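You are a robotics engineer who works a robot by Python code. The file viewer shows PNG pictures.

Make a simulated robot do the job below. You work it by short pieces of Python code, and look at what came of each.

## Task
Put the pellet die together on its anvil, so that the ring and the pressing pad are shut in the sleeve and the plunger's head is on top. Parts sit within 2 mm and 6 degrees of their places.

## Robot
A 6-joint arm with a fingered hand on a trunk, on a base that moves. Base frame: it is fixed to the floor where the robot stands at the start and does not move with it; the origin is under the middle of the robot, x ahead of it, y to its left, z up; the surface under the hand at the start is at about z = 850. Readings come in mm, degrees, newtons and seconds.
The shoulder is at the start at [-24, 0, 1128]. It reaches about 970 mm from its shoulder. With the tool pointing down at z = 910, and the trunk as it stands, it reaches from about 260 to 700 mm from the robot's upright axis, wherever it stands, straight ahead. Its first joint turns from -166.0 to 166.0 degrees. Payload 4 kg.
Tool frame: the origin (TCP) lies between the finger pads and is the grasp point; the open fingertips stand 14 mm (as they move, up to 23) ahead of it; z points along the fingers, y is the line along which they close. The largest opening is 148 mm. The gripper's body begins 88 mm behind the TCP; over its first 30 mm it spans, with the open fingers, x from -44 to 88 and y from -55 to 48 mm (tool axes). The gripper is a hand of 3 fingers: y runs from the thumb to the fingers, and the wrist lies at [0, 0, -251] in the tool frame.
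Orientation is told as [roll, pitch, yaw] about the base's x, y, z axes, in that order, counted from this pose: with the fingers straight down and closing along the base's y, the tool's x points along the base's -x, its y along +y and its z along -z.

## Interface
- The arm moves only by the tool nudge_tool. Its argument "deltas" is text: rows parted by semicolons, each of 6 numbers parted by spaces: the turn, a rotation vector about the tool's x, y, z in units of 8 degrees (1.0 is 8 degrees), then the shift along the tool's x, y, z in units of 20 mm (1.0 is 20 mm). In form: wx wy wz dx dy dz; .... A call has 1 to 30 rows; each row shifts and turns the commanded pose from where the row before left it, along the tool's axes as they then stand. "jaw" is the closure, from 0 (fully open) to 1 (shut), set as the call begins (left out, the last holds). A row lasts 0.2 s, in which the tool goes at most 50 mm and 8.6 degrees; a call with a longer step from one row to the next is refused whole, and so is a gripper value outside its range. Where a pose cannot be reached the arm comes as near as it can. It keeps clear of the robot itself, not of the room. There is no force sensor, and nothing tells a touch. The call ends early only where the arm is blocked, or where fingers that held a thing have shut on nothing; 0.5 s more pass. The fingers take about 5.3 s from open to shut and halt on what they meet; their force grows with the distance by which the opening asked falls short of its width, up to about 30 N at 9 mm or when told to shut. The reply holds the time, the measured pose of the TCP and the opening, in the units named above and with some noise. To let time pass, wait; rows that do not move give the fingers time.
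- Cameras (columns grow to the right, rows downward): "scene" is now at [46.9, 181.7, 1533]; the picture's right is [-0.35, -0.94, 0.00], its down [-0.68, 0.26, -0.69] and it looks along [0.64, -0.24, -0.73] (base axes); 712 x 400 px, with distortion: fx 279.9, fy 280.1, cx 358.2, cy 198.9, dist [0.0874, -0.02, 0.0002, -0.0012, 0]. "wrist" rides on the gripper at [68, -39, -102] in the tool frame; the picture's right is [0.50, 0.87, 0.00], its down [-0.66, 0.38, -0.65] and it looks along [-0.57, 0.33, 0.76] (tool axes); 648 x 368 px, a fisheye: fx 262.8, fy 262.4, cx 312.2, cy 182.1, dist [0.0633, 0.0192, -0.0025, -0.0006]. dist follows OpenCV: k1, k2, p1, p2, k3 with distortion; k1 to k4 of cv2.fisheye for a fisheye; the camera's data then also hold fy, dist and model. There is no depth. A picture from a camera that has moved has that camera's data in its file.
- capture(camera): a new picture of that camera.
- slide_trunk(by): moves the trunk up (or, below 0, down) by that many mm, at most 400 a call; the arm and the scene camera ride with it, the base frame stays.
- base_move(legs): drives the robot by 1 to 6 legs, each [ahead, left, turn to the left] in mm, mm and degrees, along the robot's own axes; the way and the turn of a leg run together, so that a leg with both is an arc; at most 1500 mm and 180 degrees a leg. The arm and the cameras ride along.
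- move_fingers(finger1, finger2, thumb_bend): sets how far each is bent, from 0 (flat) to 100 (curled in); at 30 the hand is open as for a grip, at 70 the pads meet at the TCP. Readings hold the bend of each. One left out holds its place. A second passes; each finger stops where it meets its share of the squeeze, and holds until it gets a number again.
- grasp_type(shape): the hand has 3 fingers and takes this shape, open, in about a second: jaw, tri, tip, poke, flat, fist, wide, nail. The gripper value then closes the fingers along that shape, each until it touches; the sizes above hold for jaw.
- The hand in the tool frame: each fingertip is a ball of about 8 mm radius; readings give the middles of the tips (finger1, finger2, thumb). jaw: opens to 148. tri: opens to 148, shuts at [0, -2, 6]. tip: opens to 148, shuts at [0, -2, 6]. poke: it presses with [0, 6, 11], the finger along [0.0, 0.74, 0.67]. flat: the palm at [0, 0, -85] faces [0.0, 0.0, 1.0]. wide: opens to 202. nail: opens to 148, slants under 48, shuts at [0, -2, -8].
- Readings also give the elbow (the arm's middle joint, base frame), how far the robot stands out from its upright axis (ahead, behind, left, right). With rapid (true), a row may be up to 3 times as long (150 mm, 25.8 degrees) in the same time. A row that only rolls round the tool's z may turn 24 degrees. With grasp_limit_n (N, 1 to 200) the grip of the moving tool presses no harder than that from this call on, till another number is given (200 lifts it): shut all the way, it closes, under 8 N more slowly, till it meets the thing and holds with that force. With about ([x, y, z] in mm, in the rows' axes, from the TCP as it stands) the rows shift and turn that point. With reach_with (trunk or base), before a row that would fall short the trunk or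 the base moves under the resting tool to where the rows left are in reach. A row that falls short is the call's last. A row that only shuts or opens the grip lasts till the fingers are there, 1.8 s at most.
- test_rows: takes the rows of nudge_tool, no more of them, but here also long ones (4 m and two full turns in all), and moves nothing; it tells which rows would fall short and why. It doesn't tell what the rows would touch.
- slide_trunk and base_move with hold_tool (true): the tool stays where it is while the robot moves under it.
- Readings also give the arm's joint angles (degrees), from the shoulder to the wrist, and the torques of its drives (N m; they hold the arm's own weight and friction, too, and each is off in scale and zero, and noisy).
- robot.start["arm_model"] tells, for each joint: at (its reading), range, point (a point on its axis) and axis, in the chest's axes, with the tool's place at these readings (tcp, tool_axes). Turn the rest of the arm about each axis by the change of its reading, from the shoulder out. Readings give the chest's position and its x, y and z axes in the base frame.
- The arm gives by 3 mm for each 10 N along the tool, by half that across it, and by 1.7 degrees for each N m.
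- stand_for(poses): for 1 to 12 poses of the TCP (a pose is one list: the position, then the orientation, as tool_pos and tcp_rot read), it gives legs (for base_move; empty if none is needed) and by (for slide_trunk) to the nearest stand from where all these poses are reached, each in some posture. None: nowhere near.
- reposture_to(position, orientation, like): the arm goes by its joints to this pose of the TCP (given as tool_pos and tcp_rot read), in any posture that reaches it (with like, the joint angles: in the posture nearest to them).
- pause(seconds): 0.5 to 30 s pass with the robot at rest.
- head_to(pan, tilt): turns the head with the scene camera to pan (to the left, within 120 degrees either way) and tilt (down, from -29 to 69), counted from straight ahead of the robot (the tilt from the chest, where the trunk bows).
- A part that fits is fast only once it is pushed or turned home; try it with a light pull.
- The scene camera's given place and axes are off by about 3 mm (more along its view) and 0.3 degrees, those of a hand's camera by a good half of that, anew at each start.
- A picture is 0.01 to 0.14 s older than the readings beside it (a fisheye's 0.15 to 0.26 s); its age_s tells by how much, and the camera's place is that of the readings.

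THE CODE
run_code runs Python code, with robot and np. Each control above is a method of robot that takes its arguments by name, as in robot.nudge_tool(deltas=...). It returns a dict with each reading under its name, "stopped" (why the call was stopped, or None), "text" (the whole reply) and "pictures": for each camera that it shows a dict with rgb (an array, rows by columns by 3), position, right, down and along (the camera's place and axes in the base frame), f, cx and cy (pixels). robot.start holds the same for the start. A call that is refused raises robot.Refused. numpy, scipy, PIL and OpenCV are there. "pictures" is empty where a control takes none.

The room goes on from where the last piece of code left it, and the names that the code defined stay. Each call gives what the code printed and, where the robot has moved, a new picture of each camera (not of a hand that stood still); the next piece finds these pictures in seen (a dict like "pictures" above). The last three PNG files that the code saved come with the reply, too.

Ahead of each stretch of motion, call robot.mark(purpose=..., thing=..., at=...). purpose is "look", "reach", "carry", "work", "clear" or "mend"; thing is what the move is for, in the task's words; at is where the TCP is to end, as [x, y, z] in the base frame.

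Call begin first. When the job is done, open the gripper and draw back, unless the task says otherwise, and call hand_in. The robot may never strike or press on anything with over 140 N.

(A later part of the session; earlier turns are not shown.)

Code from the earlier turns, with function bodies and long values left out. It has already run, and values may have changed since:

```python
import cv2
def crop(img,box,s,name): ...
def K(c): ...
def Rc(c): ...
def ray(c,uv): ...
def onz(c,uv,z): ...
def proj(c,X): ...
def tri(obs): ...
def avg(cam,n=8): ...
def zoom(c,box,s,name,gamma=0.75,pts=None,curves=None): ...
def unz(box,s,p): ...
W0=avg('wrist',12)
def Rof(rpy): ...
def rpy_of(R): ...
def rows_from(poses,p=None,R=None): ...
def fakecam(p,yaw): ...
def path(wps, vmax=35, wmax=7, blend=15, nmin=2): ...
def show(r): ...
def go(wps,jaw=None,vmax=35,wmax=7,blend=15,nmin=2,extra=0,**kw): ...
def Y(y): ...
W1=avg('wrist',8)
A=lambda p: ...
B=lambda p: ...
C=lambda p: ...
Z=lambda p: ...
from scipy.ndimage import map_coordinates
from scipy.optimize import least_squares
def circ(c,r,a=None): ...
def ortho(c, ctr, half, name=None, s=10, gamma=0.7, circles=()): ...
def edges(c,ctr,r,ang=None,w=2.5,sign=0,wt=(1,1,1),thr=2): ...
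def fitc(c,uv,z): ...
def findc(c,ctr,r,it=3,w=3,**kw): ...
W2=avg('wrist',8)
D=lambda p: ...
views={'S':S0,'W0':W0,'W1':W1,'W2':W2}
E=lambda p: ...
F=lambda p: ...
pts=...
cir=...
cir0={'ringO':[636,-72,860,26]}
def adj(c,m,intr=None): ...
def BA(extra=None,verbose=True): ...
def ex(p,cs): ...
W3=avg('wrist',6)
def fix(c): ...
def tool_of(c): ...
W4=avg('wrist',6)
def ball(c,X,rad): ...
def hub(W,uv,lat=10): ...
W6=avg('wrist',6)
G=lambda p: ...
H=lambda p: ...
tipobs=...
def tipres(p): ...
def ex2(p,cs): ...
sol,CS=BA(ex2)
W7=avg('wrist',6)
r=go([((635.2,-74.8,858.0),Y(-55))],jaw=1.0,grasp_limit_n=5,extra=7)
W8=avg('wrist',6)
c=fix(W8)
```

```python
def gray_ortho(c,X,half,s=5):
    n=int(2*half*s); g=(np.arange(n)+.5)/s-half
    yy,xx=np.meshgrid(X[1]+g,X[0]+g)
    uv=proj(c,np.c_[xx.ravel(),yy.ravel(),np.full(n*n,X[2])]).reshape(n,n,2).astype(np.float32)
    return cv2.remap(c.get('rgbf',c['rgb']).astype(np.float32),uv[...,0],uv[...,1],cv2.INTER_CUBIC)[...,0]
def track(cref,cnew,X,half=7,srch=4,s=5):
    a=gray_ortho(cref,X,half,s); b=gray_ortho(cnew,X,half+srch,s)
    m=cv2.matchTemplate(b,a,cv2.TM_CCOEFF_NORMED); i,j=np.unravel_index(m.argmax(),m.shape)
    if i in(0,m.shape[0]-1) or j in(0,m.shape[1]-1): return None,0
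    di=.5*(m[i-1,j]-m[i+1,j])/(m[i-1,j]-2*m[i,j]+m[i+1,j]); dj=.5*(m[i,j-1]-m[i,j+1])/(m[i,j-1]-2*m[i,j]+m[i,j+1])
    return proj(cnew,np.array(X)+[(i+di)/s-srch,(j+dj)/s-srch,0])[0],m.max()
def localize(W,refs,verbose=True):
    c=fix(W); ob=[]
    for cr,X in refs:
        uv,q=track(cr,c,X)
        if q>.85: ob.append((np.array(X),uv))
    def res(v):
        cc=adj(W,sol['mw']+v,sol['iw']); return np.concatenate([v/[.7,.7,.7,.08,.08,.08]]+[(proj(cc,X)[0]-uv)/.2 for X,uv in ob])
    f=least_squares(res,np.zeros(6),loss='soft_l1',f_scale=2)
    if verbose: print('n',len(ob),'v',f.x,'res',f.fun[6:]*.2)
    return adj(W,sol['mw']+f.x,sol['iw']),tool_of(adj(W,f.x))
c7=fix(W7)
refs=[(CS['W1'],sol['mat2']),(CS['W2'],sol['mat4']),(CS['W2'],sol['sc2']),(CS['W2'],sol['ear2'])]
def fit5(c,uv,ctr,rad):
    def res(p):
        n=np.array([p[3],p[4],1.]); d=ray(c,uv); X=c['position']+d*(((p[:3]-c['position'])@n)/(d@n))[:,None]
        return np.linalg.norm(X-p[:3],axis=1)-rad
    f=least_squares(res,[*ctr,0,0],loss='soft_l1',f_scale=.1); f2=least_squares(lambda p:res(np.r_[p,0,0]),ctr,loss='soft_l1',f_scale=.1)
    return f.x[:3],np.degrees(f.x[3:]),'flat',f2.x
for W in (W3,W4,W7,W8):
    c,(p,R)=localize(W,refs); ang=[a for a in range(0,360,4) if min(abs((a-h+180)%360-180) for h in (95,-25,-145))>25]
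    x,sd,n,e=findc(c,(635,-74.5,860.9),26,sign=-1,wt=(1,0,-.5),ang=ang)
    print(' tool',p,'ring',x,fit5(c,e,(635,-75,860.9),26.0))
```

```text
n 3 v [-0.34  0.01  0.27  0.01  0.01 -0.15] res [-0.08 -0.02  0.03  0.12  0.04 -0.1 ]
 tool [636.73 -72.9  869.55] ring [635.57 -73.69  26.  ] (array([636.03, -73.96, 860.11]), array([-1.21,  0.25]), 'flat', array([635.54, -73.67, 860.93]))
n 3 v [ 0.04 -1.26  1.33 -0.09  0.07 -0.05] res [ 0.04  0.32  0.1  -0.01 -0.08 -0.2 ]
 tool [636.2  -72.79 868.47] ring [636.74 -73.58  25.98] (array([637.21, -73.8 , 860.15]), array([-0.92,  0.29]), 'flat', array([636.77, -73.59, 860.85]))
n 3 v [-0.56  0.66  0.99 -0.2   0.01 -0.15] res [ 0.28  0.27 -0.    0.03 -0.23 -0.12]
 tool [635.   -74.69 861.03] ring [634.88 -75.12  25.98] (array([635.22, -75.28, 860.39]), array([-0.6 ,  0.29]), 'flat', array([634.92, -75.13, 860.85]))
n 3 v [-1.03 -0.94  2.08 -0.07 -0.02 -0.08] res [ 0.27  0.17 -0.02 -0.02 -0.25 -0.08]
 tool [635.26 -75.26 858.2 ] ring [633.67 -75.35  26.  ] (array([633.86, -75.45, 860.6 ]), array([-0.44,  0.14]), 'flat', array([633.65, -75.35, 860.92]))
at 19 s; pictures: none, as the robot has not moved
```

```python
lagdir={'W1':np.array([426.7,167.5,1113.5])-[515,-115,985]+np.array([-13,-57,0]),'W2':np.array([-12,-5,47.]),'W3':np.array([3.7,-1,31.5]),'W7':np.array([0,2,25.])}
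def BA(extra=None,verbose=True,only=None):
    wn=[k for k in views if k!='S']
    x0={'mw':np.zeros(6),'ms':np.zeros(6),'iw':np.zeros(3),'is':np.zeros(3)}
    for k in wn: x0['v'+k]=np.zeros(6)
    for k,v in pts.items(): x0[k]=sol[k] if k in sol else tri([(views[a],b) for a,b in v.items()])[0]
    for k in cir: x0[k]=np.array(cir0[k],float)
    keys=list(x0); idx=np.cumsum([0]+[len(x0[k]) for k in keys])
    un=lambda x:{k:x[idx[i]:idx[i+1]] for i,k in enumerate(keys)}
    def cams(p):
        cs={k:adj(views[k],p['mw']+p['v'+k],p['iw']) for k in wn}; cs['S']=adj(views['S'],p['ms'],p['is']); return cs
    ld={k:Rc(views[k]).T@v/np.linalg.norm(v) for k,v in lagdir.items() if k in views}
    def res(x):
        p=un(x); cs=cams(p)
        o=[p['mw']/[1.6,1.6,2,.2,.2,.2],p['ms']/[3,3,5,.3,.3,.3],p['iw']/[.3,.7,.7],p['is']/[.3,.7,.7]]
        for k in wn:
            v=p['v'+k].copy()
            if k in ld: v[:3]-=.85*ld[k]*(v[:3]@ld[k])
            o.append(v/[.6,.6,.6,.08,.08,.08])
        for k,v in pts.items():
            for a,b in v.items(): o.append((proj(cs[a],p[k])[0]-b)/.3)
        for k,v in cir.items():
            for a,b in v.items():
                X=onz(cs[a],b,p[k][2]); px=np.linalg.norm(X-cs[a]['position'],axis=1)/cs[a]['f']
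                o.append((np.hypot(*(X[:,:2]-p[k][:2]).T)-p[k][3])/px/(.25*np.sqrt(len(b)/6)))
        if extra: o.append(np.array(extra(p,cs)))
        return np.concatenate(o)
    f=least_squares(res,np.concatenate([x0[k] for k in keys]),loss='soft_l1',f_scale=2)
    p=un(f.x); sd=un(np.sqrt(np.diag(np.linalg.inv(f.jac.T@f.jac)))); cs=cams(p)
    if verbose:
        print('cost',f.cost)
        for k in keys:
            if only is None or k in only: print(k,p[k],'+-',sd[k][:4], {a:np.round(proj(cs[a],p[k])[0]-b,1).tolist() for a,b in pts[k].items()} if k in pts else '')
    return p,cs
refv={'mat2':'W1','mat4':'W2','sc2':'W2','ear2':'W2','sc3':'W1'}
def addview(n,W,names=None):
    views[n]=W; c=fix(W)
    for k,rv in refv.items():
        if names and k not in names: continue
        uv,q=track(CS[rv],c,sol[k])
        if q>.88: pts[k][n]=uv
    print(n,[k for k in pts if n in pts[k]])
for n,W in (('W3',W3),('W4',W4),('W6',W6),('W7',W7),('W8',W8)): addview(n,W)
cir['ring2']['W7']=findc(fix(W7),(635,-75,860.9),26,sign=-1,wt=(1,0,-.5))[3]
sol,CS=BA(ex2); print(tipres(sol))
for k in views:
    if k!='S': print(k,tool_of(adj(views[k],sol['v'+k]))[0],tool_of(views[k])[0])
c=adj(fakecam((0,0,0),0),sol['mw'],sol['iw'])
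zoom(W8,(160,80,480,280),4,'a.png',gamma=.5,curves=[ball(c,Y(0)@np.array(t),8) for t in W8['r']['fingertips']])
zoom(W0,(100,50,540,300),3,'b.png',gamma=.6,curves=[ball(c,Y(0)@np.array(t),8) for t in robot.start['fingertips']])
S8=avg('scene',10); zoom(S8,(335,160,405,220),14,'c.png',gamma=.6)
```

```text
W3 ['mat4', 'sc2', 'ear2']
W4 ['mat4', 'sc2', 'ear2']
W6 ['mat4', 'sc2', 'ear2']
W7 ['mat4', 'sc2', 'ear2']
W8 ['mat4', 'sc2', 'ear2']
cost 46.19822603753934
mw [-1.07  0.61  0.38  0.12 -0.12 -0.07] +- [0.37 0.41 0.89 0.14] 
ms [-0.16 -1.43 -1.03 -0.16 -0.11 -0.19] +- [2.41 2.48 3.11 0.19] 
iw [0.26 0.31 0.4 ] +- [0.25 0.63 0.59] 
is [-0.03  0.12 -0.15] +- [0.28 0.65 0.65] 
vW0 [ 0.    0.19 -0.03 -0.    0.01 -0.01] +- [0.55 0.56 0.56 0.07] 
vW1 [ 1.58 -0.03 -1.1   0.01 -0.03  0.06] +- [0.56 0.43 0.58 0.07] 
vW2 [-0.    1.58 -1.96 -0.06  0.05  0.  ] +- [0.35 0.36 0.36 0.08] 
vW3 [-0.03  0.69 -1.28  0.09 -0.01 -0.07] +- [0.33 0.35 0.35 0.08] 
vW6 [-0.34 -0.41 -0.33  0.02 -0.05  0.03] +- [0.35 0.33 0.34 0.07] 
vW4 [ 0.41 -0.49 -0.23 -0.01  0.04  0.01] +- [0.39 0.33 0.35 0.07] 
vW7 [-0.25  1.57 -0.69 -0.04  0.01 -0.05] +- [0.33 0.34 0.36 0.07] 
vW8 [-0.56 -0.12  0.43  0.01 -0.05  0.  ] +- [0.41 0.33 0.35 0.07] 
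mat1 [479.6   34.19 854.  ] +- [0.69 0.53 1.08] {'S': [-0.2, 0.1], 'W0': [-0.2, -0.0], 'W1': [0.1, -0.0]}
mat2 [ 618.34 -159.76  853.99] +- [0.95 0.68 1.09] {'S': [0.0, 0.1], 'W0': [0.1, -0.4], 'W1': [0.1, 0.3]}
mat3 [624.96 137.18 854.05] +- [0.99 0.73 1.09] {'S': [-0.2, -0.3], 'W0': [0.1, 0.0], 'W1': [-0.2, -0.2]}
mat4 [763.96 -55.84 853.99] +- [1.37 0.58 1.08] {'W1': [-0.1, -0.2], 'W2': [0.0, -0.1], 'W3': [-0.1, -0.1], 'W6': [-0.1, 0.0], 'W4': [-0.0, 0.2], 'W7': [0.2, 0.2], 'W8': [0.1, -0.1]}
sc1 [486.47 -89.98 873.24] +- [0.6  0.54 0.94] {'S': [0.1, -0.2], 'W0': [0.2, -0.1], 'W1': [-0.0, 0.0]}
sc2 [ 560.81 -194.22  873.2 ] +- [0.62 0.67 0.93] {'S': [0.1, 0.1], 'W0': [0.2, 0.0], 'W1': [0.0, -0.1], 'W2': [-0.0, -0.0], 'W3': [-0.0, 0.3], 'W4': [0.1, -0.1], 'W6': [-0.1, -0.2], 'W7': [0.0, 0.2], 'W8': [-0.1, -0.0]}
sc3 [ 504.84 -233.51  873.26] +- [0.71 0.81 0.95] {'S': [0.1, 0.1], 'W1': [0.2, -0.5], 'W2': [-0.0, 0.4]}
pin2top [ 521.65 -197.48  906.02] +- [0.66 0.7  0.92] {'W0': [-0.4, 0.2], 'W1': [-0.2, 0.3], 'W2': [0.2, -0.4]}
pin1top [ 470.76 -126.32  905.81] +- [0.64 0.62 1.05] {'S': [0.1, -0.7], 'W1': [0.0, -0.1]}
ear1 [585.94  81.3  867.29] +- [1.18 0.66 1.42] {'S': [0.2, 0.3], 'W0': [0.0, 0.2]}
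ear2 [659.67  32.81 867.28] +- [1.2  0.87 1.41] {'W1': [-0.0, 0.3], 'W2': [0.1, -0.1], 'W3': [0.2, 0.1], 'W4': [0.1, -0.1], 'W6': [-0.0, -0.2], 'W7': [-0.2, 0.0], 'W8': [-0.1, 0.1]}
head [685.88 -20.84 923.27] +- [1.98 0.72 1.55] {'S': [-0.0, 0.3], 'W1': [-0.0, 0.1]}
ringO [634.65 -72.96 863.12  25.82] +- [0.71 0.42 1.02 0.13] 
ring2 [633.96 -74.36 863.12  25.82] +- [0.71 0.44 1.02 0.14] 
[-0.12  0.6  -0.65  0.15 -0.54  0.07 -0.4   0.73 -0.29  0.45]
W0 [ 426.19  166.59 1112.86] [ 426.1  166.5 1112.7]
W1 [ 514.76 -115.46  982.93] [ 515.16 -117.09  982.12]
W2 [639.86 -73.35 898.72] [639.79 -73.45 896.14]
W3 [636.27 -72.37 871.07] [636.73 -72.52 869.77]
W6 [634.77 -72.63 884.48] [635.46 -72.46 884.52]
W4 [635.8  -72.26 870.04] [636.05 -72.93 870.18]
W7 [634.5  -74.11 862.67] [633.87 -73.56 861.08]
W8 [634.87 -74.63 859.86] [635.   -73.95 860.29]
at 19 s; pictures: a.png, b.png, c.png
```

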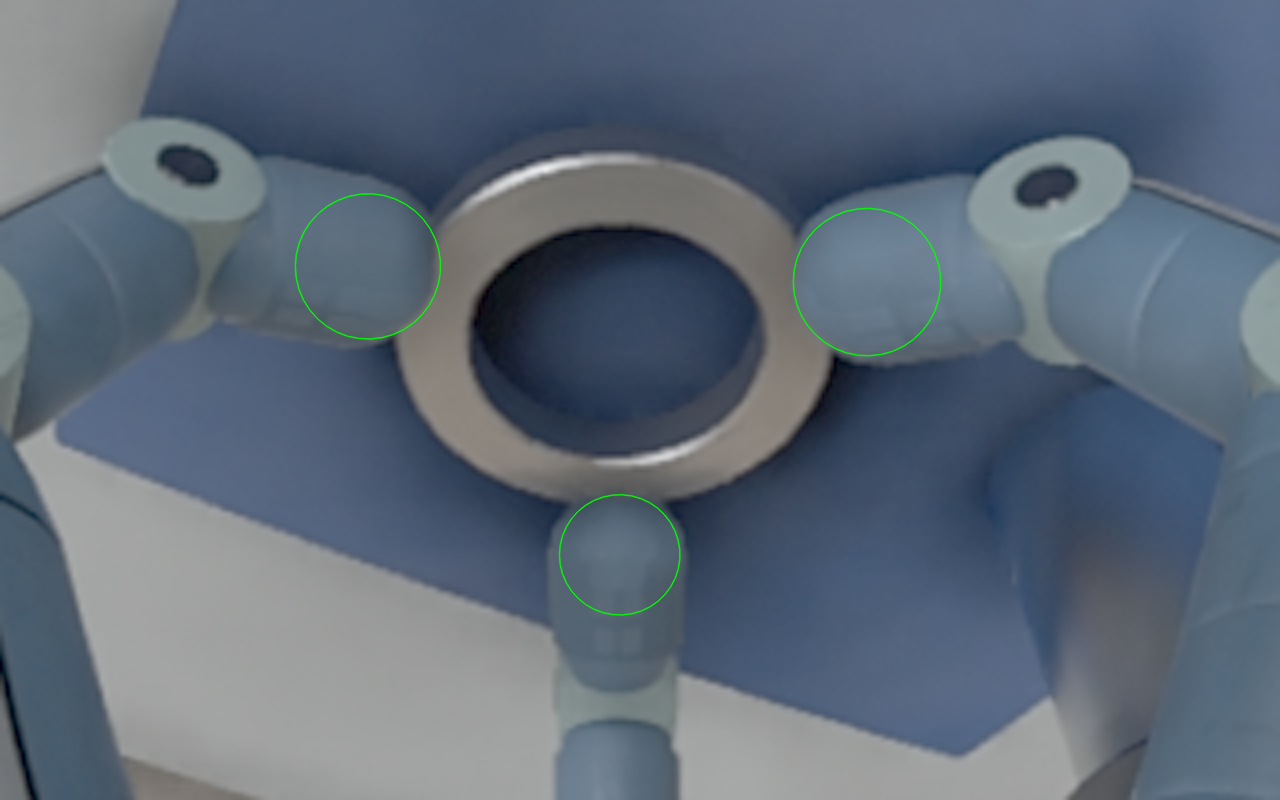

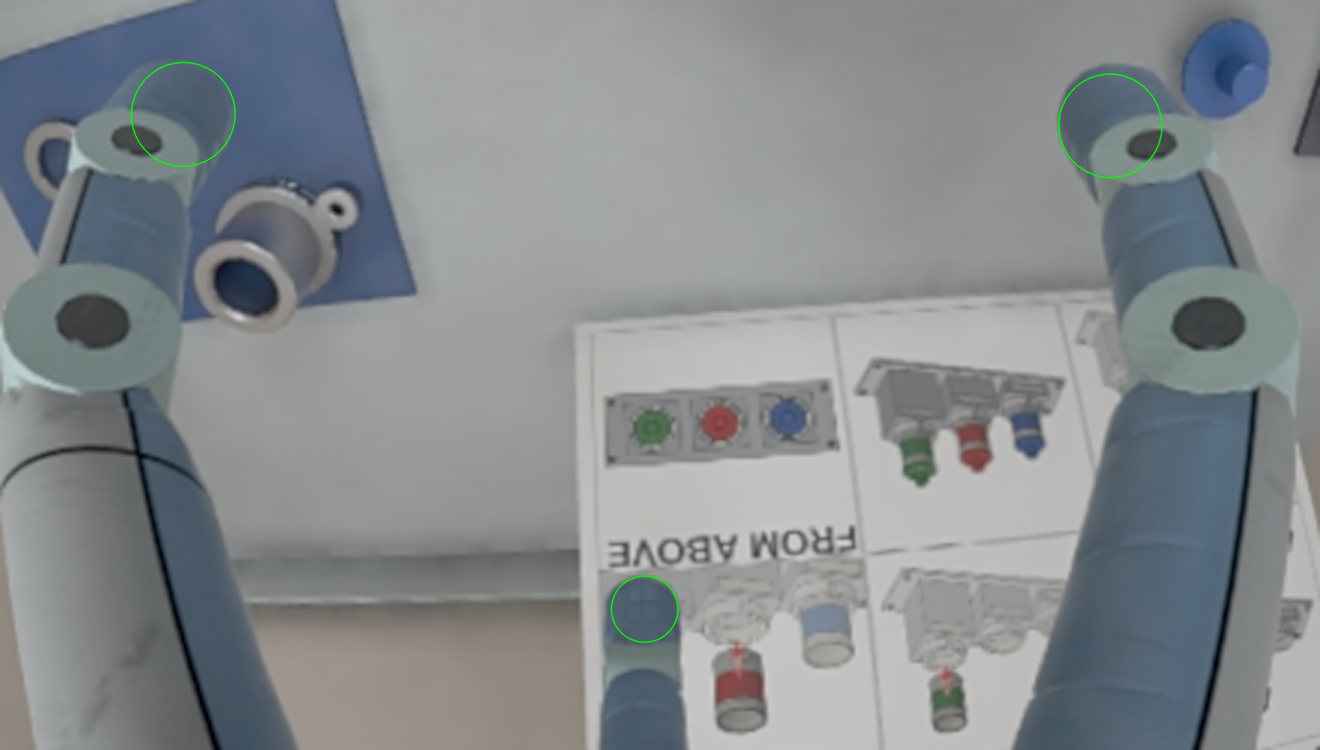

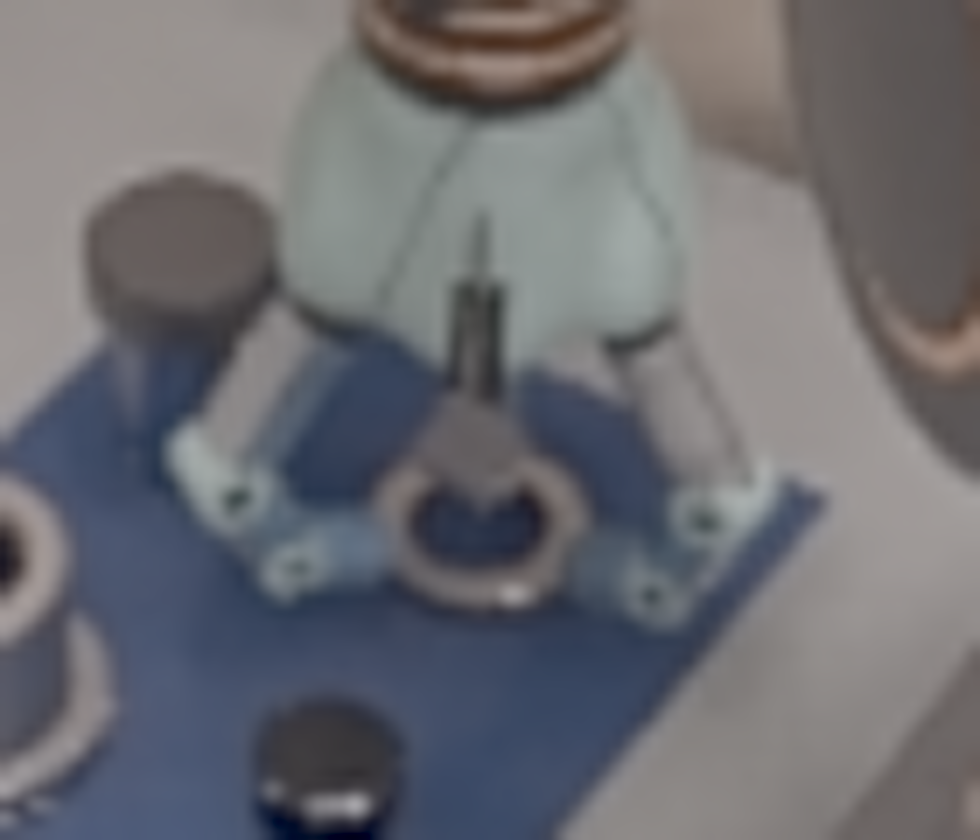

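```python
def hub(uv,side,lat):
    c=adj(fakecam((0,0,0),0),sol['mw'],sol['iw']); R=Y(0); d=R.T@ray(c,uv)[0]; o=R.T@c['position']
    a=np.radians(30 if side=='R' else -90); e=np.array([np.cos(a),np.sin(a),0]); n=np.array([e[1],-e[0],0])*(1 if side=='R' else -1)
    X=o+d*(lat-o@n)/(d@n); return np.array([X@e,X[2]])
J=lambda p:unz((160,80),4,p); L3=lambda p:unz((100,50),3,p)
for lat in (9,10,11):
  print(lat)
  for n,l,rr,tips in (('open',L3((136,140)),L3((1151,145)),robot.start['fingertips']),('W2',D((229,428)),D((1064,385)),W2['r']['fingertips']),('W4',G((302,376)),G((988,331)),W4['r']['fingertips']),('W6',G((186,350)),G((1079,320)),W6['r']['fingertips']),('W8',J((187,165)),J((1046,186)),W8['r']['fingertips'])):
    o=[]
    for s,uv,t in (('L',l,tips[2]),('R',rr,tips[0])):
        h=hub(uv,s,lat); d=np.array([np.hypot(t[0],t[1]),t[2]])-h; o.append((s,h.round(1).tolist(),round(float(np.linalg.norm(d)),1),round(float(np.degrees(np.arctan2(-d[0],d[1]))))))
    print('  ',n,o)
```

```text
9
   open [('L', [78.1, -17.6], 24.3, -9), ('R', [77.4, -17.4], 23.7, -11)]
   W2 [('L', [48.1, -16.7], 23.3, 17), ('R', [54.6, -12.8], 24.6, 36)]
   W4 [('L', [40.7, -16.0], 23.4, 23), ('R', [46.8, -11.6], 23.3, 43)]
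   W6 [('L', [51.5, -19.8], 23.5, 38), ('R', [54.9, -16.2], 22.2, 49)]
   W8 [('L', [52.7, -16.0], 23.1, 64), ('R', [50.8, -18.0], 22.4, 64)]
10
   open [('L', [77.4, -19.0], 25.8, -10), ('R', [76.7, -18.8], 25.2, -12)]
   W2 [('L', [48.0, -18.2], 24.7, 16), ('R', [54.3, -14.4], 25.7, 34)]
   W4 [('L', [40.6, -17.5], 24.8, 22), ('R', [46.6, -13.2], 24.4, 40)]
   W6 [('L', [51.2, -21.3], 24.5, 35), ('R', [54.6, -17.7], 23.0, 46)]
   W8 [('L', [52.5, -17.5], 23.6, 60), ('R', [50.6, -19.4], 22.9, 61)]
11
   open [('L', [76.7, -20.5], 27.4, -11), ('R', [76.0, -20.3], 26.8, -12)]
   W2 [('L', [47.8, -19.6], 26.1, 14), ('R', [54.0, -15.9], 26.9, 32)]
   W4 [('L', [40.6, -18.9], 26.2, 20), ('R', [46.5, -14.7], 25.5, 38)]
   W6 [('L', [51.0, -22.7], 25.6, 33), ('R', [54.3, -19.2], 23.9, 43)]
   W8 [('L', [52.3, -19.0], 24.2, 57), ('R', [50.4, -20.9], 23.4, 57)]
at 19 s; pictures: none, as the robot has not moved
```

```python
robot.mark(purpose='mend',thing='ring',at=[634,-75,855])
r=go([((634.2,-74.8,858.0),Y(-55))],jaw=0.625,extra=1)
r=go([((634.0,-74.8,855.0),Y(-55))],vmax=4,extra=1)
W9=avg('wrist',4); W9['r']=r
zoom(W9,(200,80,440,260),5,'a.png',gamma=.6)
```

```text
stopped None | t 20.9 pos [634.0, -73.6, 859.9] cmd [634.2 -74.8 858. ] rot [0.0, 0.0, -54.7] w 52.2 bend [58.0, 60.0, 48.0] 
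 tips [[30.1, 18.5, -4.1], [-27.6, 15.7, -7.2], [0.1, -34.7, -4.3]] 
 tq [-0.46, -23.6, -1.15, -6.29, -0.1, -0.01, 0.11] q [6.4, 55.6, 0.0, 59.5, 1.0, 57.5, -42.1] chest [-53.5, -1.1, 1131.7]
stopped None | t 22.0 pos [634.9, -73.8, 859.0] cmd [634.  -74.8 855. ] rot [0.2, 0.1, -54.7] w 51.6 bend [58.0, 60.0, 48.0] 
 tips [[30.0, 16.6, -4.7], [-27.6, 15.7, -7.2], [-0.1, -33.9, -5.7]] 
 tq [0.22, -21.74, -1.4, -5.25, -0.35, -0.13, 0.07] q [6.5, 55.7, 0.0, 59.6, 1.2, 57.4, -42.3] chest [-53.8, -1.0, 1131.7]
at 22 s; pictures: scene, wrist, a.png
```

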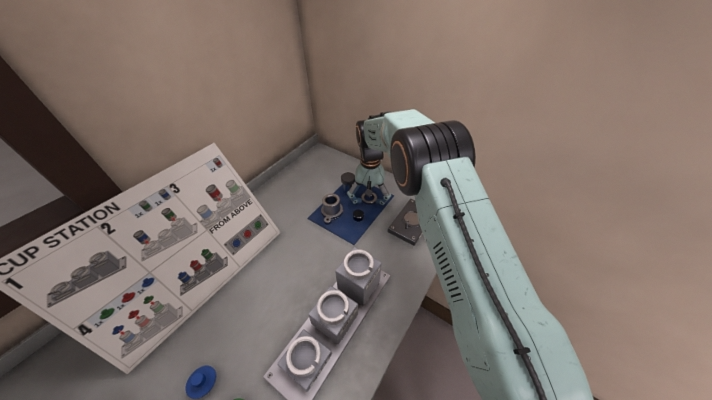

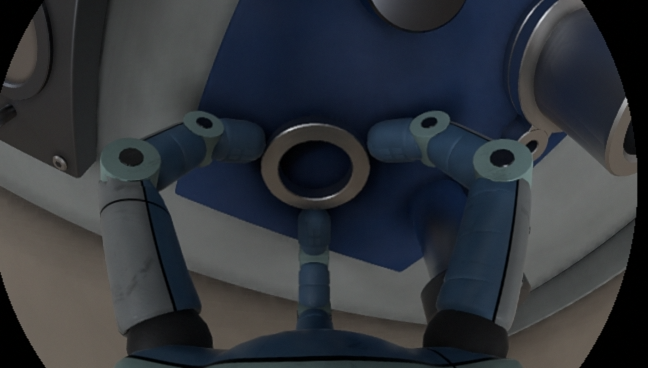

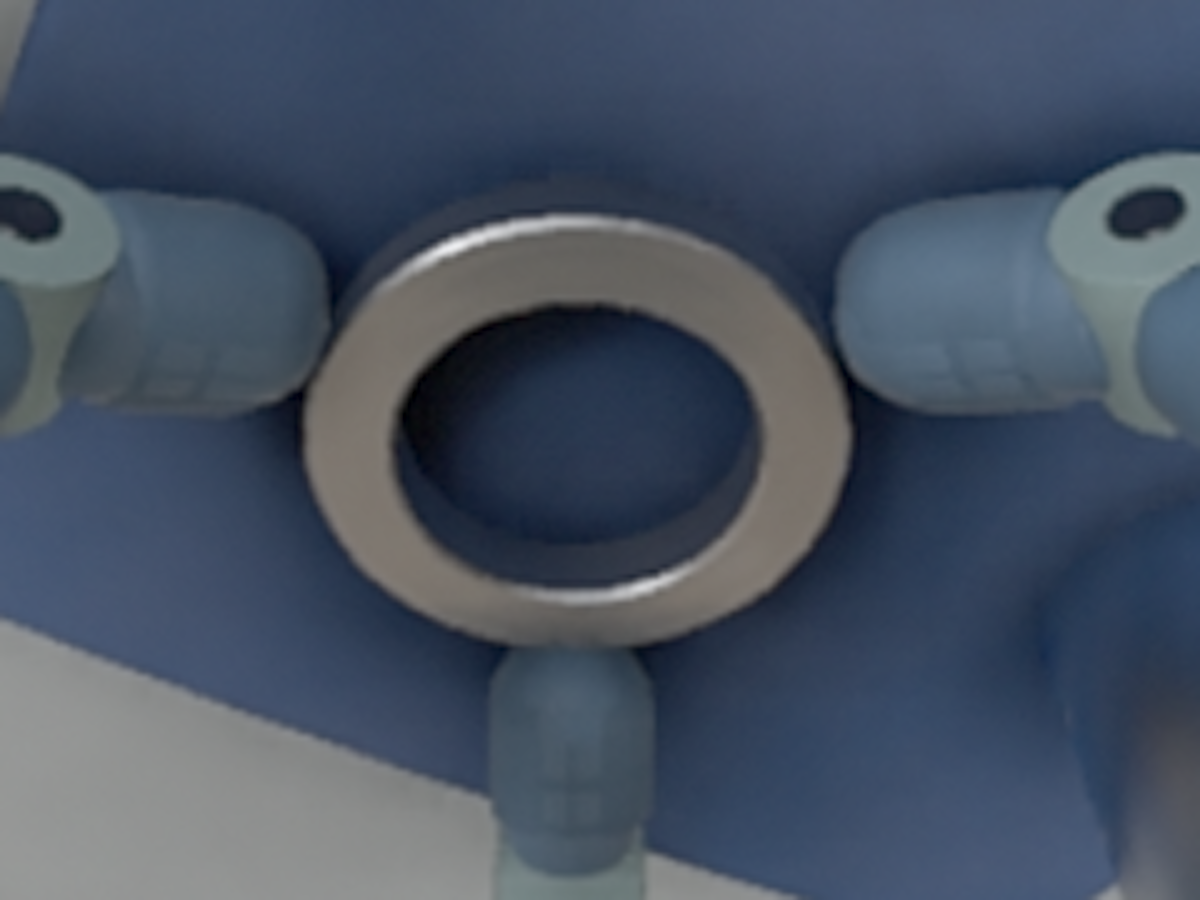

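```python
r=go([((634.0,-74.5,851.5),Y(-55))],jaw=1.0,grasp_limit_n=5,nmin=1,extra=3)
W10=avg('wrist',4); W10['r']=r
zoom(W10,(200,80,440,260),5,'a.png',gamma=.6)
refs=[(CS['W2'],sol['mat4']),(CS['W2'],sol['sc2']),(CS['W2'],sol['ear2']),(CS['W8'],sol['mat2'])]
def ringpose(W,ctr):
    c,(p,R)=localize(W,refs); ang=[a for a in range(0,360,4) if min(abs((a-h+180)%360-180) for h in (95,-25,-145))>25]
    x,sd,n,e=findc(c,ctr,26,sign=-1,wt=(1,0,-.5),ang=ang,w=5)
    o=fit5(c,e,ctr,25.82); print(' tool',p,'ring',x,o); print(' tips',[(p+R@np.array(t)-o[0]).round(1).tolist() for t in W['r']['fingertips']]); return c,p,o
ringpose(W9,(634,-74.5,863.1)); _=ringpose(W10,(634,-74.5,863.1))
```

```text
stopped None | t 22.9 pos [633.1, -73.2, 855.0] cmd [634.  -74.5 851.5] rot [-0.1, 0.0, -54.7] w 47.9 bend [61.0, 62.0, 49.0] 
 tips [[26.7, 16.5, -8.7], [-26.7, 14.3, -8.3], [0.3, -31.9, -7.8]] 
 tq [-0.99, -20.68, -1.22, -5.68, -0.11, -0.51, 0.15] q [6.4, 55.9, 0.0, 59.7, 1.0, 57.1, -42.1] chest [-54.0, -1.1, 1131.7]
n 2 v [-0.8  -0.04 -0.79  0.04 -0.05 -0.07] res [ 0.01 -0.09 -0.06  0.05]
 tool [632.68 -74.74 858.95] ring [632.6  -74.63  25.93] (array([632.4 , -74.58, 863.36]), array([-0.31, -0.05]), 'flat', array([632.3 , -74.5 , 863.52]))
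 tips [[-3.5, 33.9, 0.4], [29.1, -13.6, 2.8], [-27.3, -19.9, 1.3]]
n 1 v [ 0.23  0.58 -0.29 -0.03  0.02  0.  ] res [0.02 0.04]
 tool [632.87 -73.51 855.59] ring [632.82 -73.95  25.9 ] (array([632.86, -73.94, 863.04]), array([-0.42,  0.32]), 'flat', array([632.6 , -73.85, 863.4 ]))
 tips [[-1.9, 31.7, 1.3], [27.1, -13.1, 0.8], [-26.2, -17.7, 0.4]]
at 23 s; pictures: scene, wrist, a.png
```

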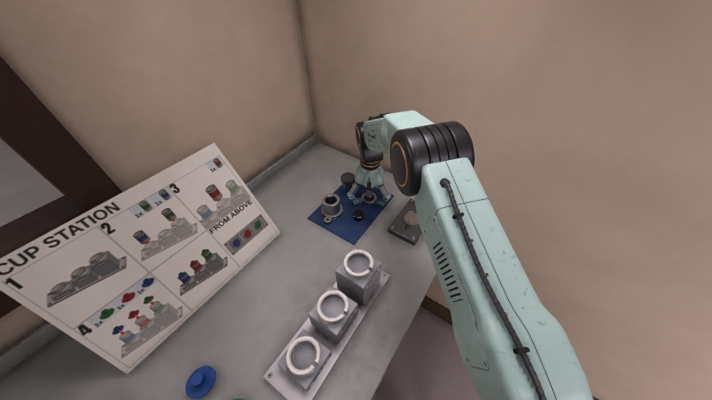

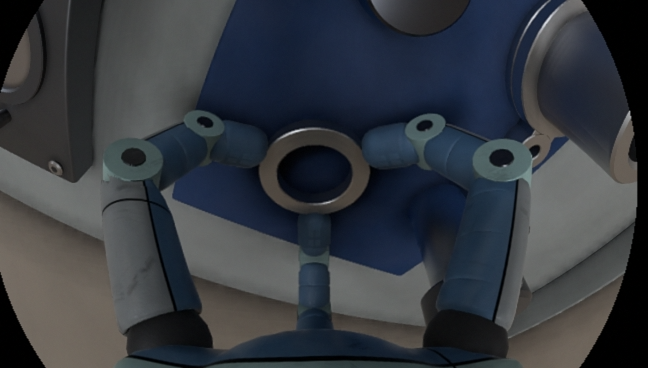

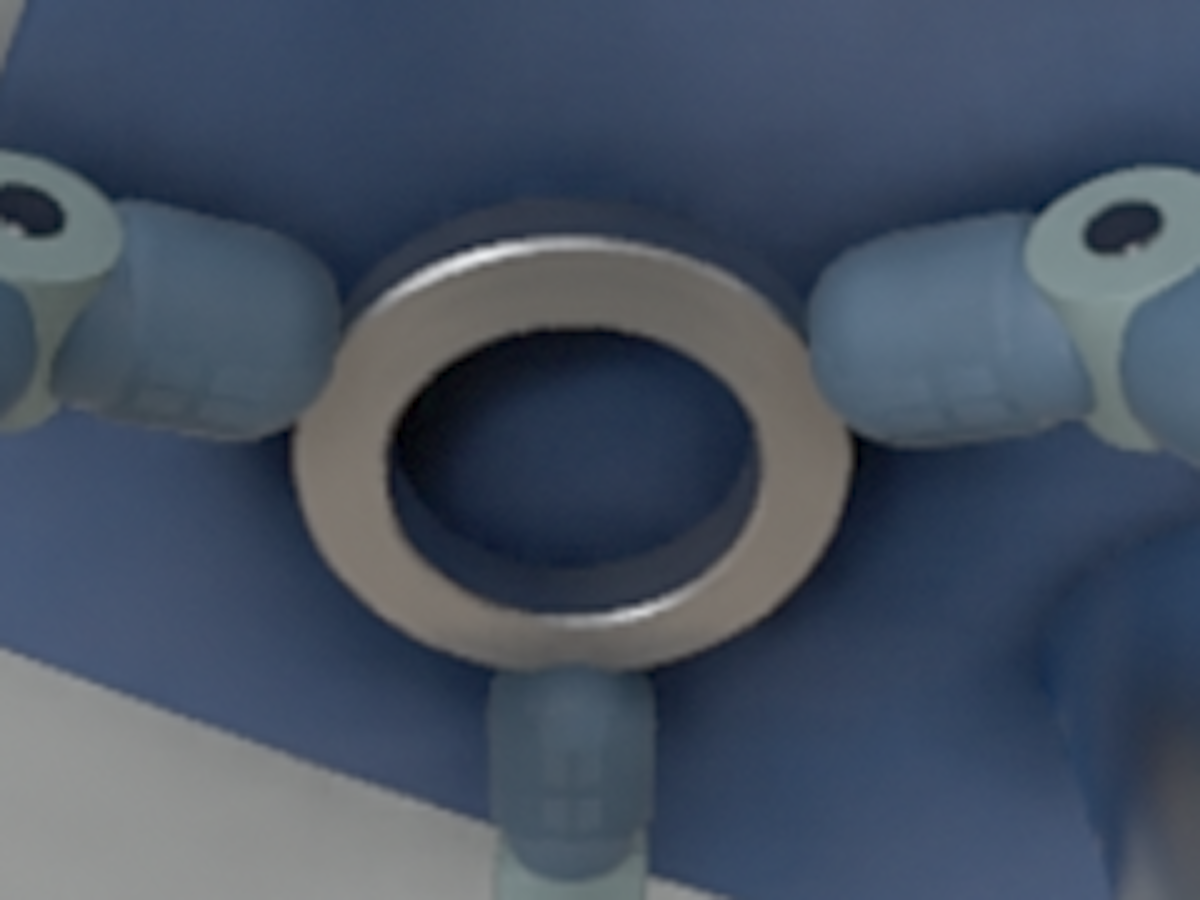

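```python
robot.mark(purpose='carry',thing='ring',at=[634,-74,867])
r=go([((633.5,-74.2,867),Y(-55))],vmax=5,extra=1)
W11=avg('wrist',4); W11['r']=r
zoom(W11,(200,80,440,260),5,'a.png',gamma=.6)
```

```text
stopped None | t 24.2 pos [632.8, -73.8, 867.2] cmd [633.5 -74.2 867. ] rot [0.0, 0.0, -54.7] w 47.9 bend [61.0, 62.0, 49.0] 
 tips [[26.7, 16.5, -8.7], [-26.7, 14.3, -8.3], [-0.2, -31.9, -6.8]] 
 tq [-0.72, -25.24, -1.3, -7.65, -0.15, 0.01, 0.14] q [6.4, 54.5, 0.0, 60.4, 1.0, 57.6, -42.2] chest [-53.0, 0.6, 1132.4]
at 24 s; pictures: scene, wrist, a.png
```

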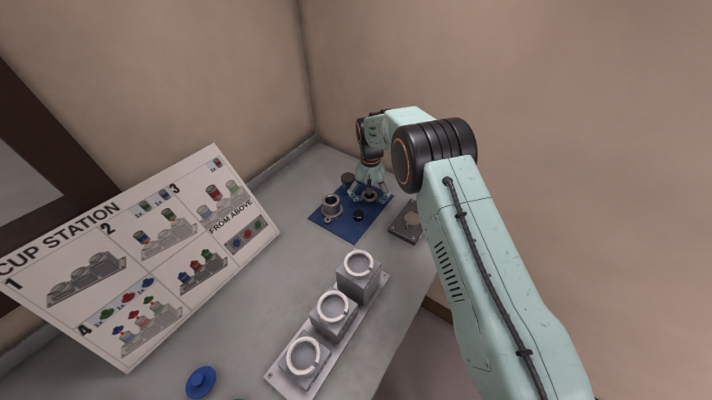

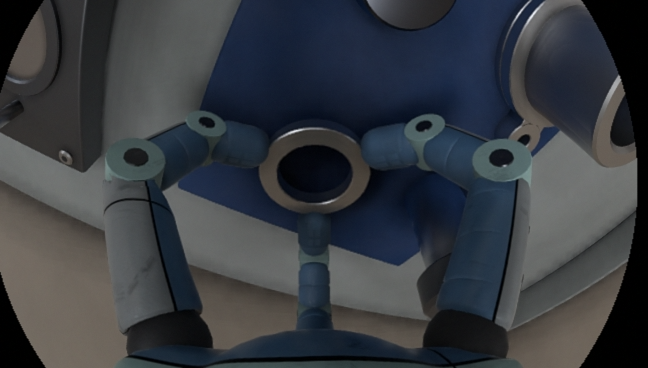

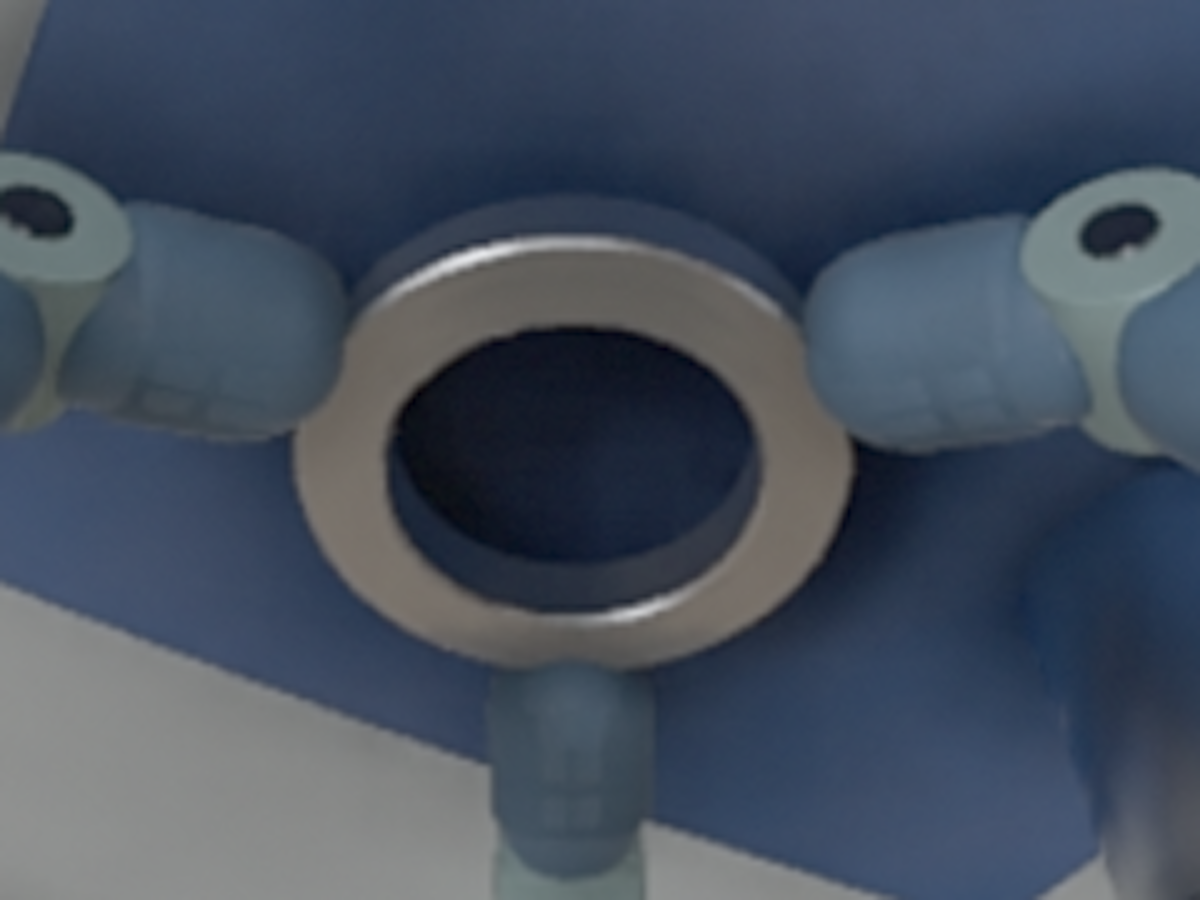

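```python
robot.mark(purpose='carry',thing='ring',at=[496,-162,886])
r=go([((628,-77.5,895),Y(-55)),((502,-158,895),Y(-55)),((496.3,-162,886),Y(-55))],vmax=18,blend=8,extra=2)
W12=avg('wrist',8); W12['r']=r
print(tool_of(W12)[0])
c=fix(W12)
zoom(W12,(160,20,480,280),4,'a.png',gamma=.6,pts=[proj(c,sol[k])[0] for k in ('sc1','sc2','sc3','pin1top','pin2top')])
```

```text
stopped None | t 27.7 pos [494.3, -161.6, 884.3] cmd [ 496.3 -162.   886. ] rot [0.0, 0.0, -54.7] w 48.5 bend [61.0, 62.0, 50.0] 
 tips [[26.7, 16.5, -8.7], [-26.7, 14.3, -8.3], [-0.2, -31.9, -6.8]] 
 tq [-0.34, -20.9, -1.21, -6.8, -0.22, 0.07, 0.16] q [17.5, 36.7, 0.0, 94.9, 3.5, 41.2, -55.3] chest [-53.0, 0.6, 1132.4]
[ 494.39 -163.24  886.48]
at 28 s; pictures: scene, wrist, a.png
```

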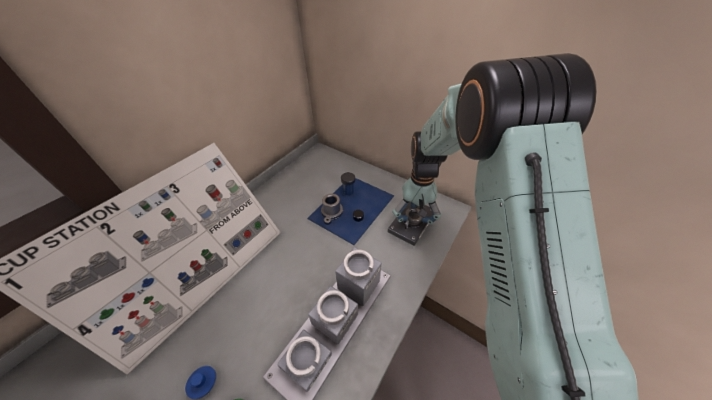

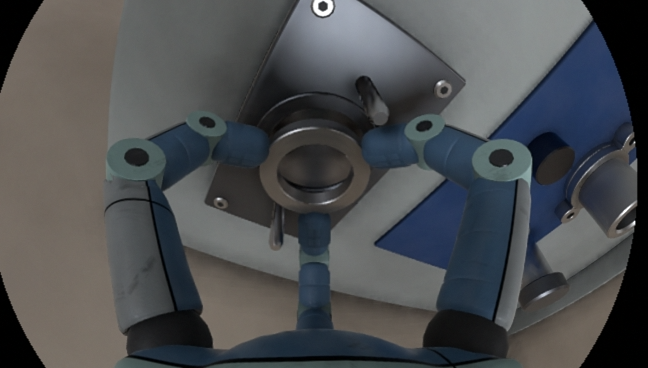

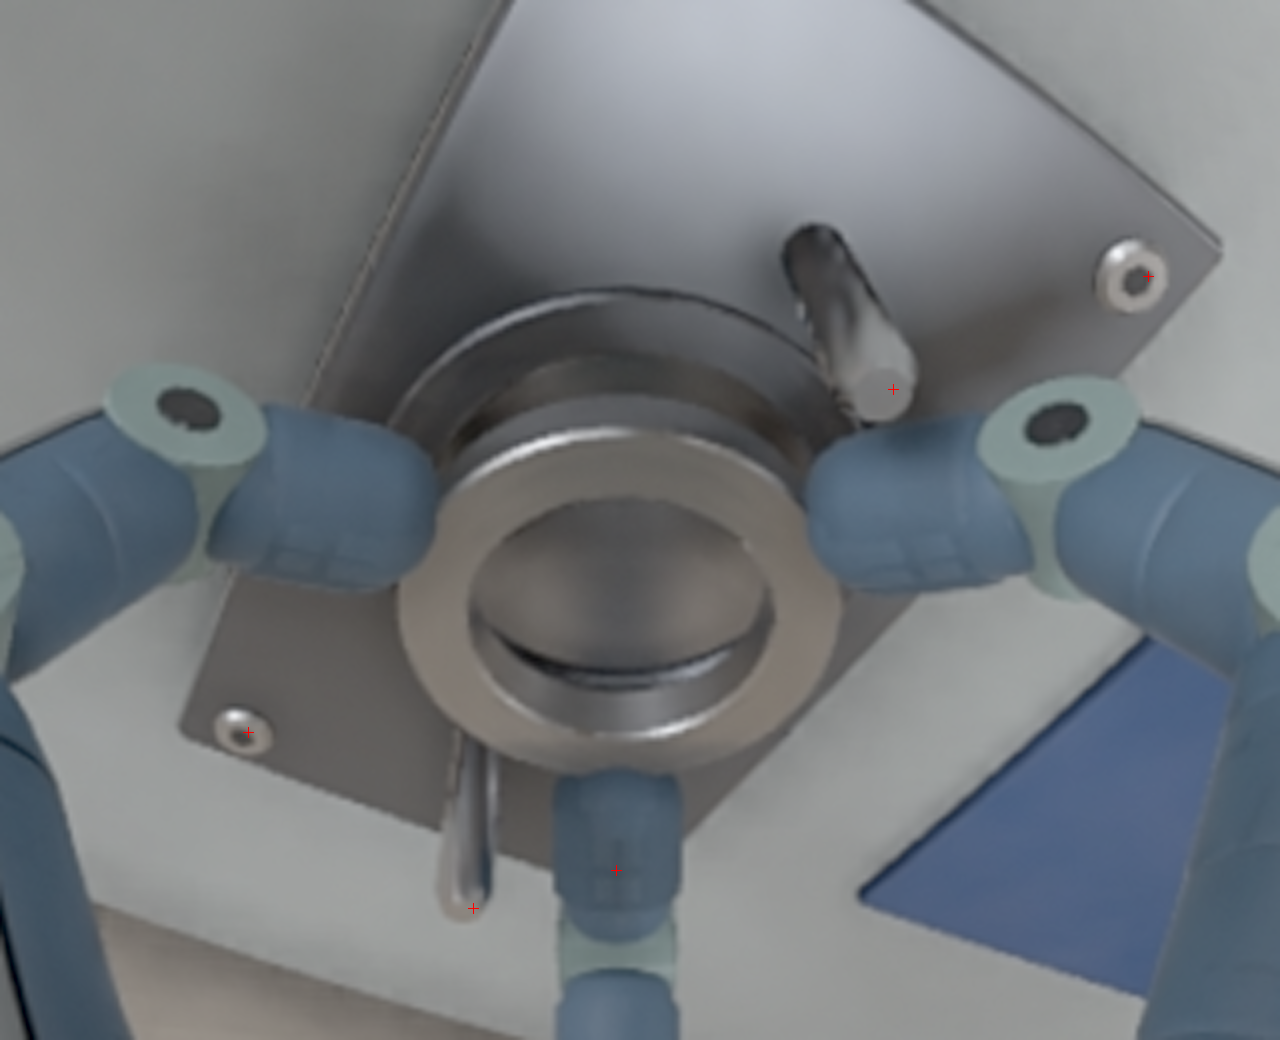

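```python
def darkspot(W,uv,rad):
    im=W['rgbf'].mean(2); u=np.array(uv,float)
    for i in range(5):
        g=np.arange(-rad,rad+.01,.2); xx,yy=np.meshgrid(g,g); m=xx**2+yy**2<=rad**2
        v=map_coordinates(im,[u[1]+yy,u[0]+xx],order=3); th=(v[m].min()+np.percentile(v[m],75))/2
        w=np.clip(th-v,0,None)*m; w=np.minimum(w,w.max()*.5); u=u+[(w*xx).sum()/w.sum(),(w*yy).sum()/w.sum()]
    return u
views['W12']=W12
pts['sc1']['W12']=darkspot(W12,D((1136,281)),6); pts['sc3']['W12']=darkspot(W12,D((243,738)),3.8)
pts['sc4']={'W12':darkspot(W12,(322,6),7),'S':C((908,620))}
print(pts['sc1']['W12'],D((1136,281)),pts['sc3']['W12'],D((243,738)),pts['sc4'])
pts['pin1top']['W12']=D((881,395)); pts['pin2top']['W12']=D((463,908)); pts['mat2']['W12']=D((857,895))
def ex3(p,cs):
    m=(p['sc1']+p['sc2']+p['sc3']+p['sc4'])/4; a=p['sc1']-p['sc2']+p['sc4']-p['sc3']; b=p['sc1']-p['sc4']+p['sc2']-p['sc3']; b=b/np.linalg.norm(b)
    return ex2(p,cs)+list((p['sc1']+p['sc3']-p['sc2']-p['sc4'])/.15)+[a@b/.3]+list(((p['pin1top']+p['pin2top'])/2-m)[:2]/.3)+[(p['pin1top']-p['pin2top'])@b/.3]
sol,CS=BA(ex3,only=['mw','iw','vW12','sc1','sc2','sc3','sc4','pin1top','pin2top','mat2','ringO'])
AC=(sol['sc1']+sol['sc2']+sol['sc3']+sol['sc4'])/4; print('anvil',AC,(sol['pin1top']+sol['pin2top'])/2)
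c=CS['W12']; p12=tool_of(adj(W12,sol['vW12']))[0]; print('tool',p12)
ang=[a for a in range(0,360,4) if min(abs((a-h+180)%360-180) for h in (95,-25,-145))>25]
x,sd,n,e=findc(c,p12+[0,0,7.5],25.8,sign=-1,wt=(1,0,-.5),ang=ang,w=3); print(x,sd,n,fit5(c,e,p12+[0,0,7.5],sol['ringO'][3]))
c11=fix(W11); p11,R11=tool_of(W11); x,sd,n,e=findc(c11,p11+[0,0,7.5],25.8,sign=-1,wt=(1,0,-.5),ang=ang,w=3); o=fit5(c11,e,p11+[0,0,7.5],sol['ringO'][3]); print('ring rel tool before',o[0]-p11,o[3]-p11)
cv=lambda c:[proj(c,circ((AC[0],AC[1],z),rr)) for z,rr in ((874.5,33.5),(874.5,27),(872,26.3))]
zoom(W12,(240,70,400,230),7,'a.png',gamma=.6,curves=cv(c)); zoom(W1,(200,20,320,130),8,'b.png',gamma=.6,curves=cv(CS['W1'])); zoom(W6,(0,0,130,110),8,'c.png',gamma=.6,curves=cv(CS['W6']))
```

```text
[443.69  89.87] [443.62  89.88] [219.92 203.98] [220.38 204.12] {'W12': array([322.52,   3.77]), 'S': array([413.06, 237.06])}
cost 62.515199552199824
mw [-1.24  0.53  0.78  0.07 -0.05 -0.12] +- [0.34 0.4  0.87 0.13] 
iw [-0.    0.25  0.38] +- [0.22 0.61 0.58] 
vW12 [ 0.69 -0.17 -0.21 -0.05  0.08  0.03] +- [0.44 0.39 0.43 0.08] 
mat2 [ 618.76 -160.35  852.96] +- [0.9  0.57 1.03] {'S': [0.0, 0.2], 'W0': [0.2, -0.5], 'W1': [0.0, -0.1], 'W12': [0.1, 0.7]}
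sc1 [486.67 -90.44 873.15] +- [0.56 0.46 0.87] {'S': [0.1, -0.4], 'W0': [-0.1, 0.0], 'W1': [0.1, 0.1], 'W12': [0.3, -0.4]}
sc2 [ 561.   -194.64  873.1 ] +- [0.61 0.58 0.87] {'S': [0.0, 0.1], 'W0': [0.2, 0.0], 'W1': [0.1, -0.1], 'W2': [-0.1, -0.1], 'W3': [-0.1, 0.2], 'W4': [0.1, -0.0], 'W6': [-0.1, -0.2], 'W7': [0.0, 0.2], 'W8': [-0.1, -0.0]}
sc3 [ 505.33 -234.32  873.26] +- [0.63 0.65 0.88] {'S': [0.0, -0.1], 'W1': [-0.0, -0.2], 'W2': [0.1, 0.9], 'W12': [-0.2, -0.6]}
pin2top [ 521.75 -198.05  905.9 ] +- [0.62 0.58 0.84] {'W0': [-0.5, 0.2], 'W1': [-0.4, 0.2], 'W2': [0.1, -0.5], 'W12': [0.1, 0.1]}
pin1top [ 470.93 -126.76  906.04] +- [0.59 0.51 0.9 ] {'S': [0.1, -0.9], 'W1': [0.1, -0.0], 'W12': [-0.1, -0.1]}
sc4 [ 430.94 -130.05  873.32] +- [0.59 0.55 0.92] {'W12': [-0.0, 0.6], 'S': [0.0, 0.4]}
ringO [634.98 -73.22 862.73  25.91] +- [0.7  0.4  0.98 0.13] 
anvil [ 495.98 -162.36  873.21] [ 496.34 -162.41  905.97]
tool [ 494.61 -162.38  886.6 ]
[ 494.42 -162.47   25.93] 0.09 51 (array([ 494.83, -162.64,  893.56]), array([-0.84,  0.5 ]), 'flat', array([ 494.33, -162.42,  894.22]))
ring rel tool before [-0.08 -0.34  7.44] [-0.12 -0.19  7.56]
at 28 s; pictures: a.png, b.png, c.png
```

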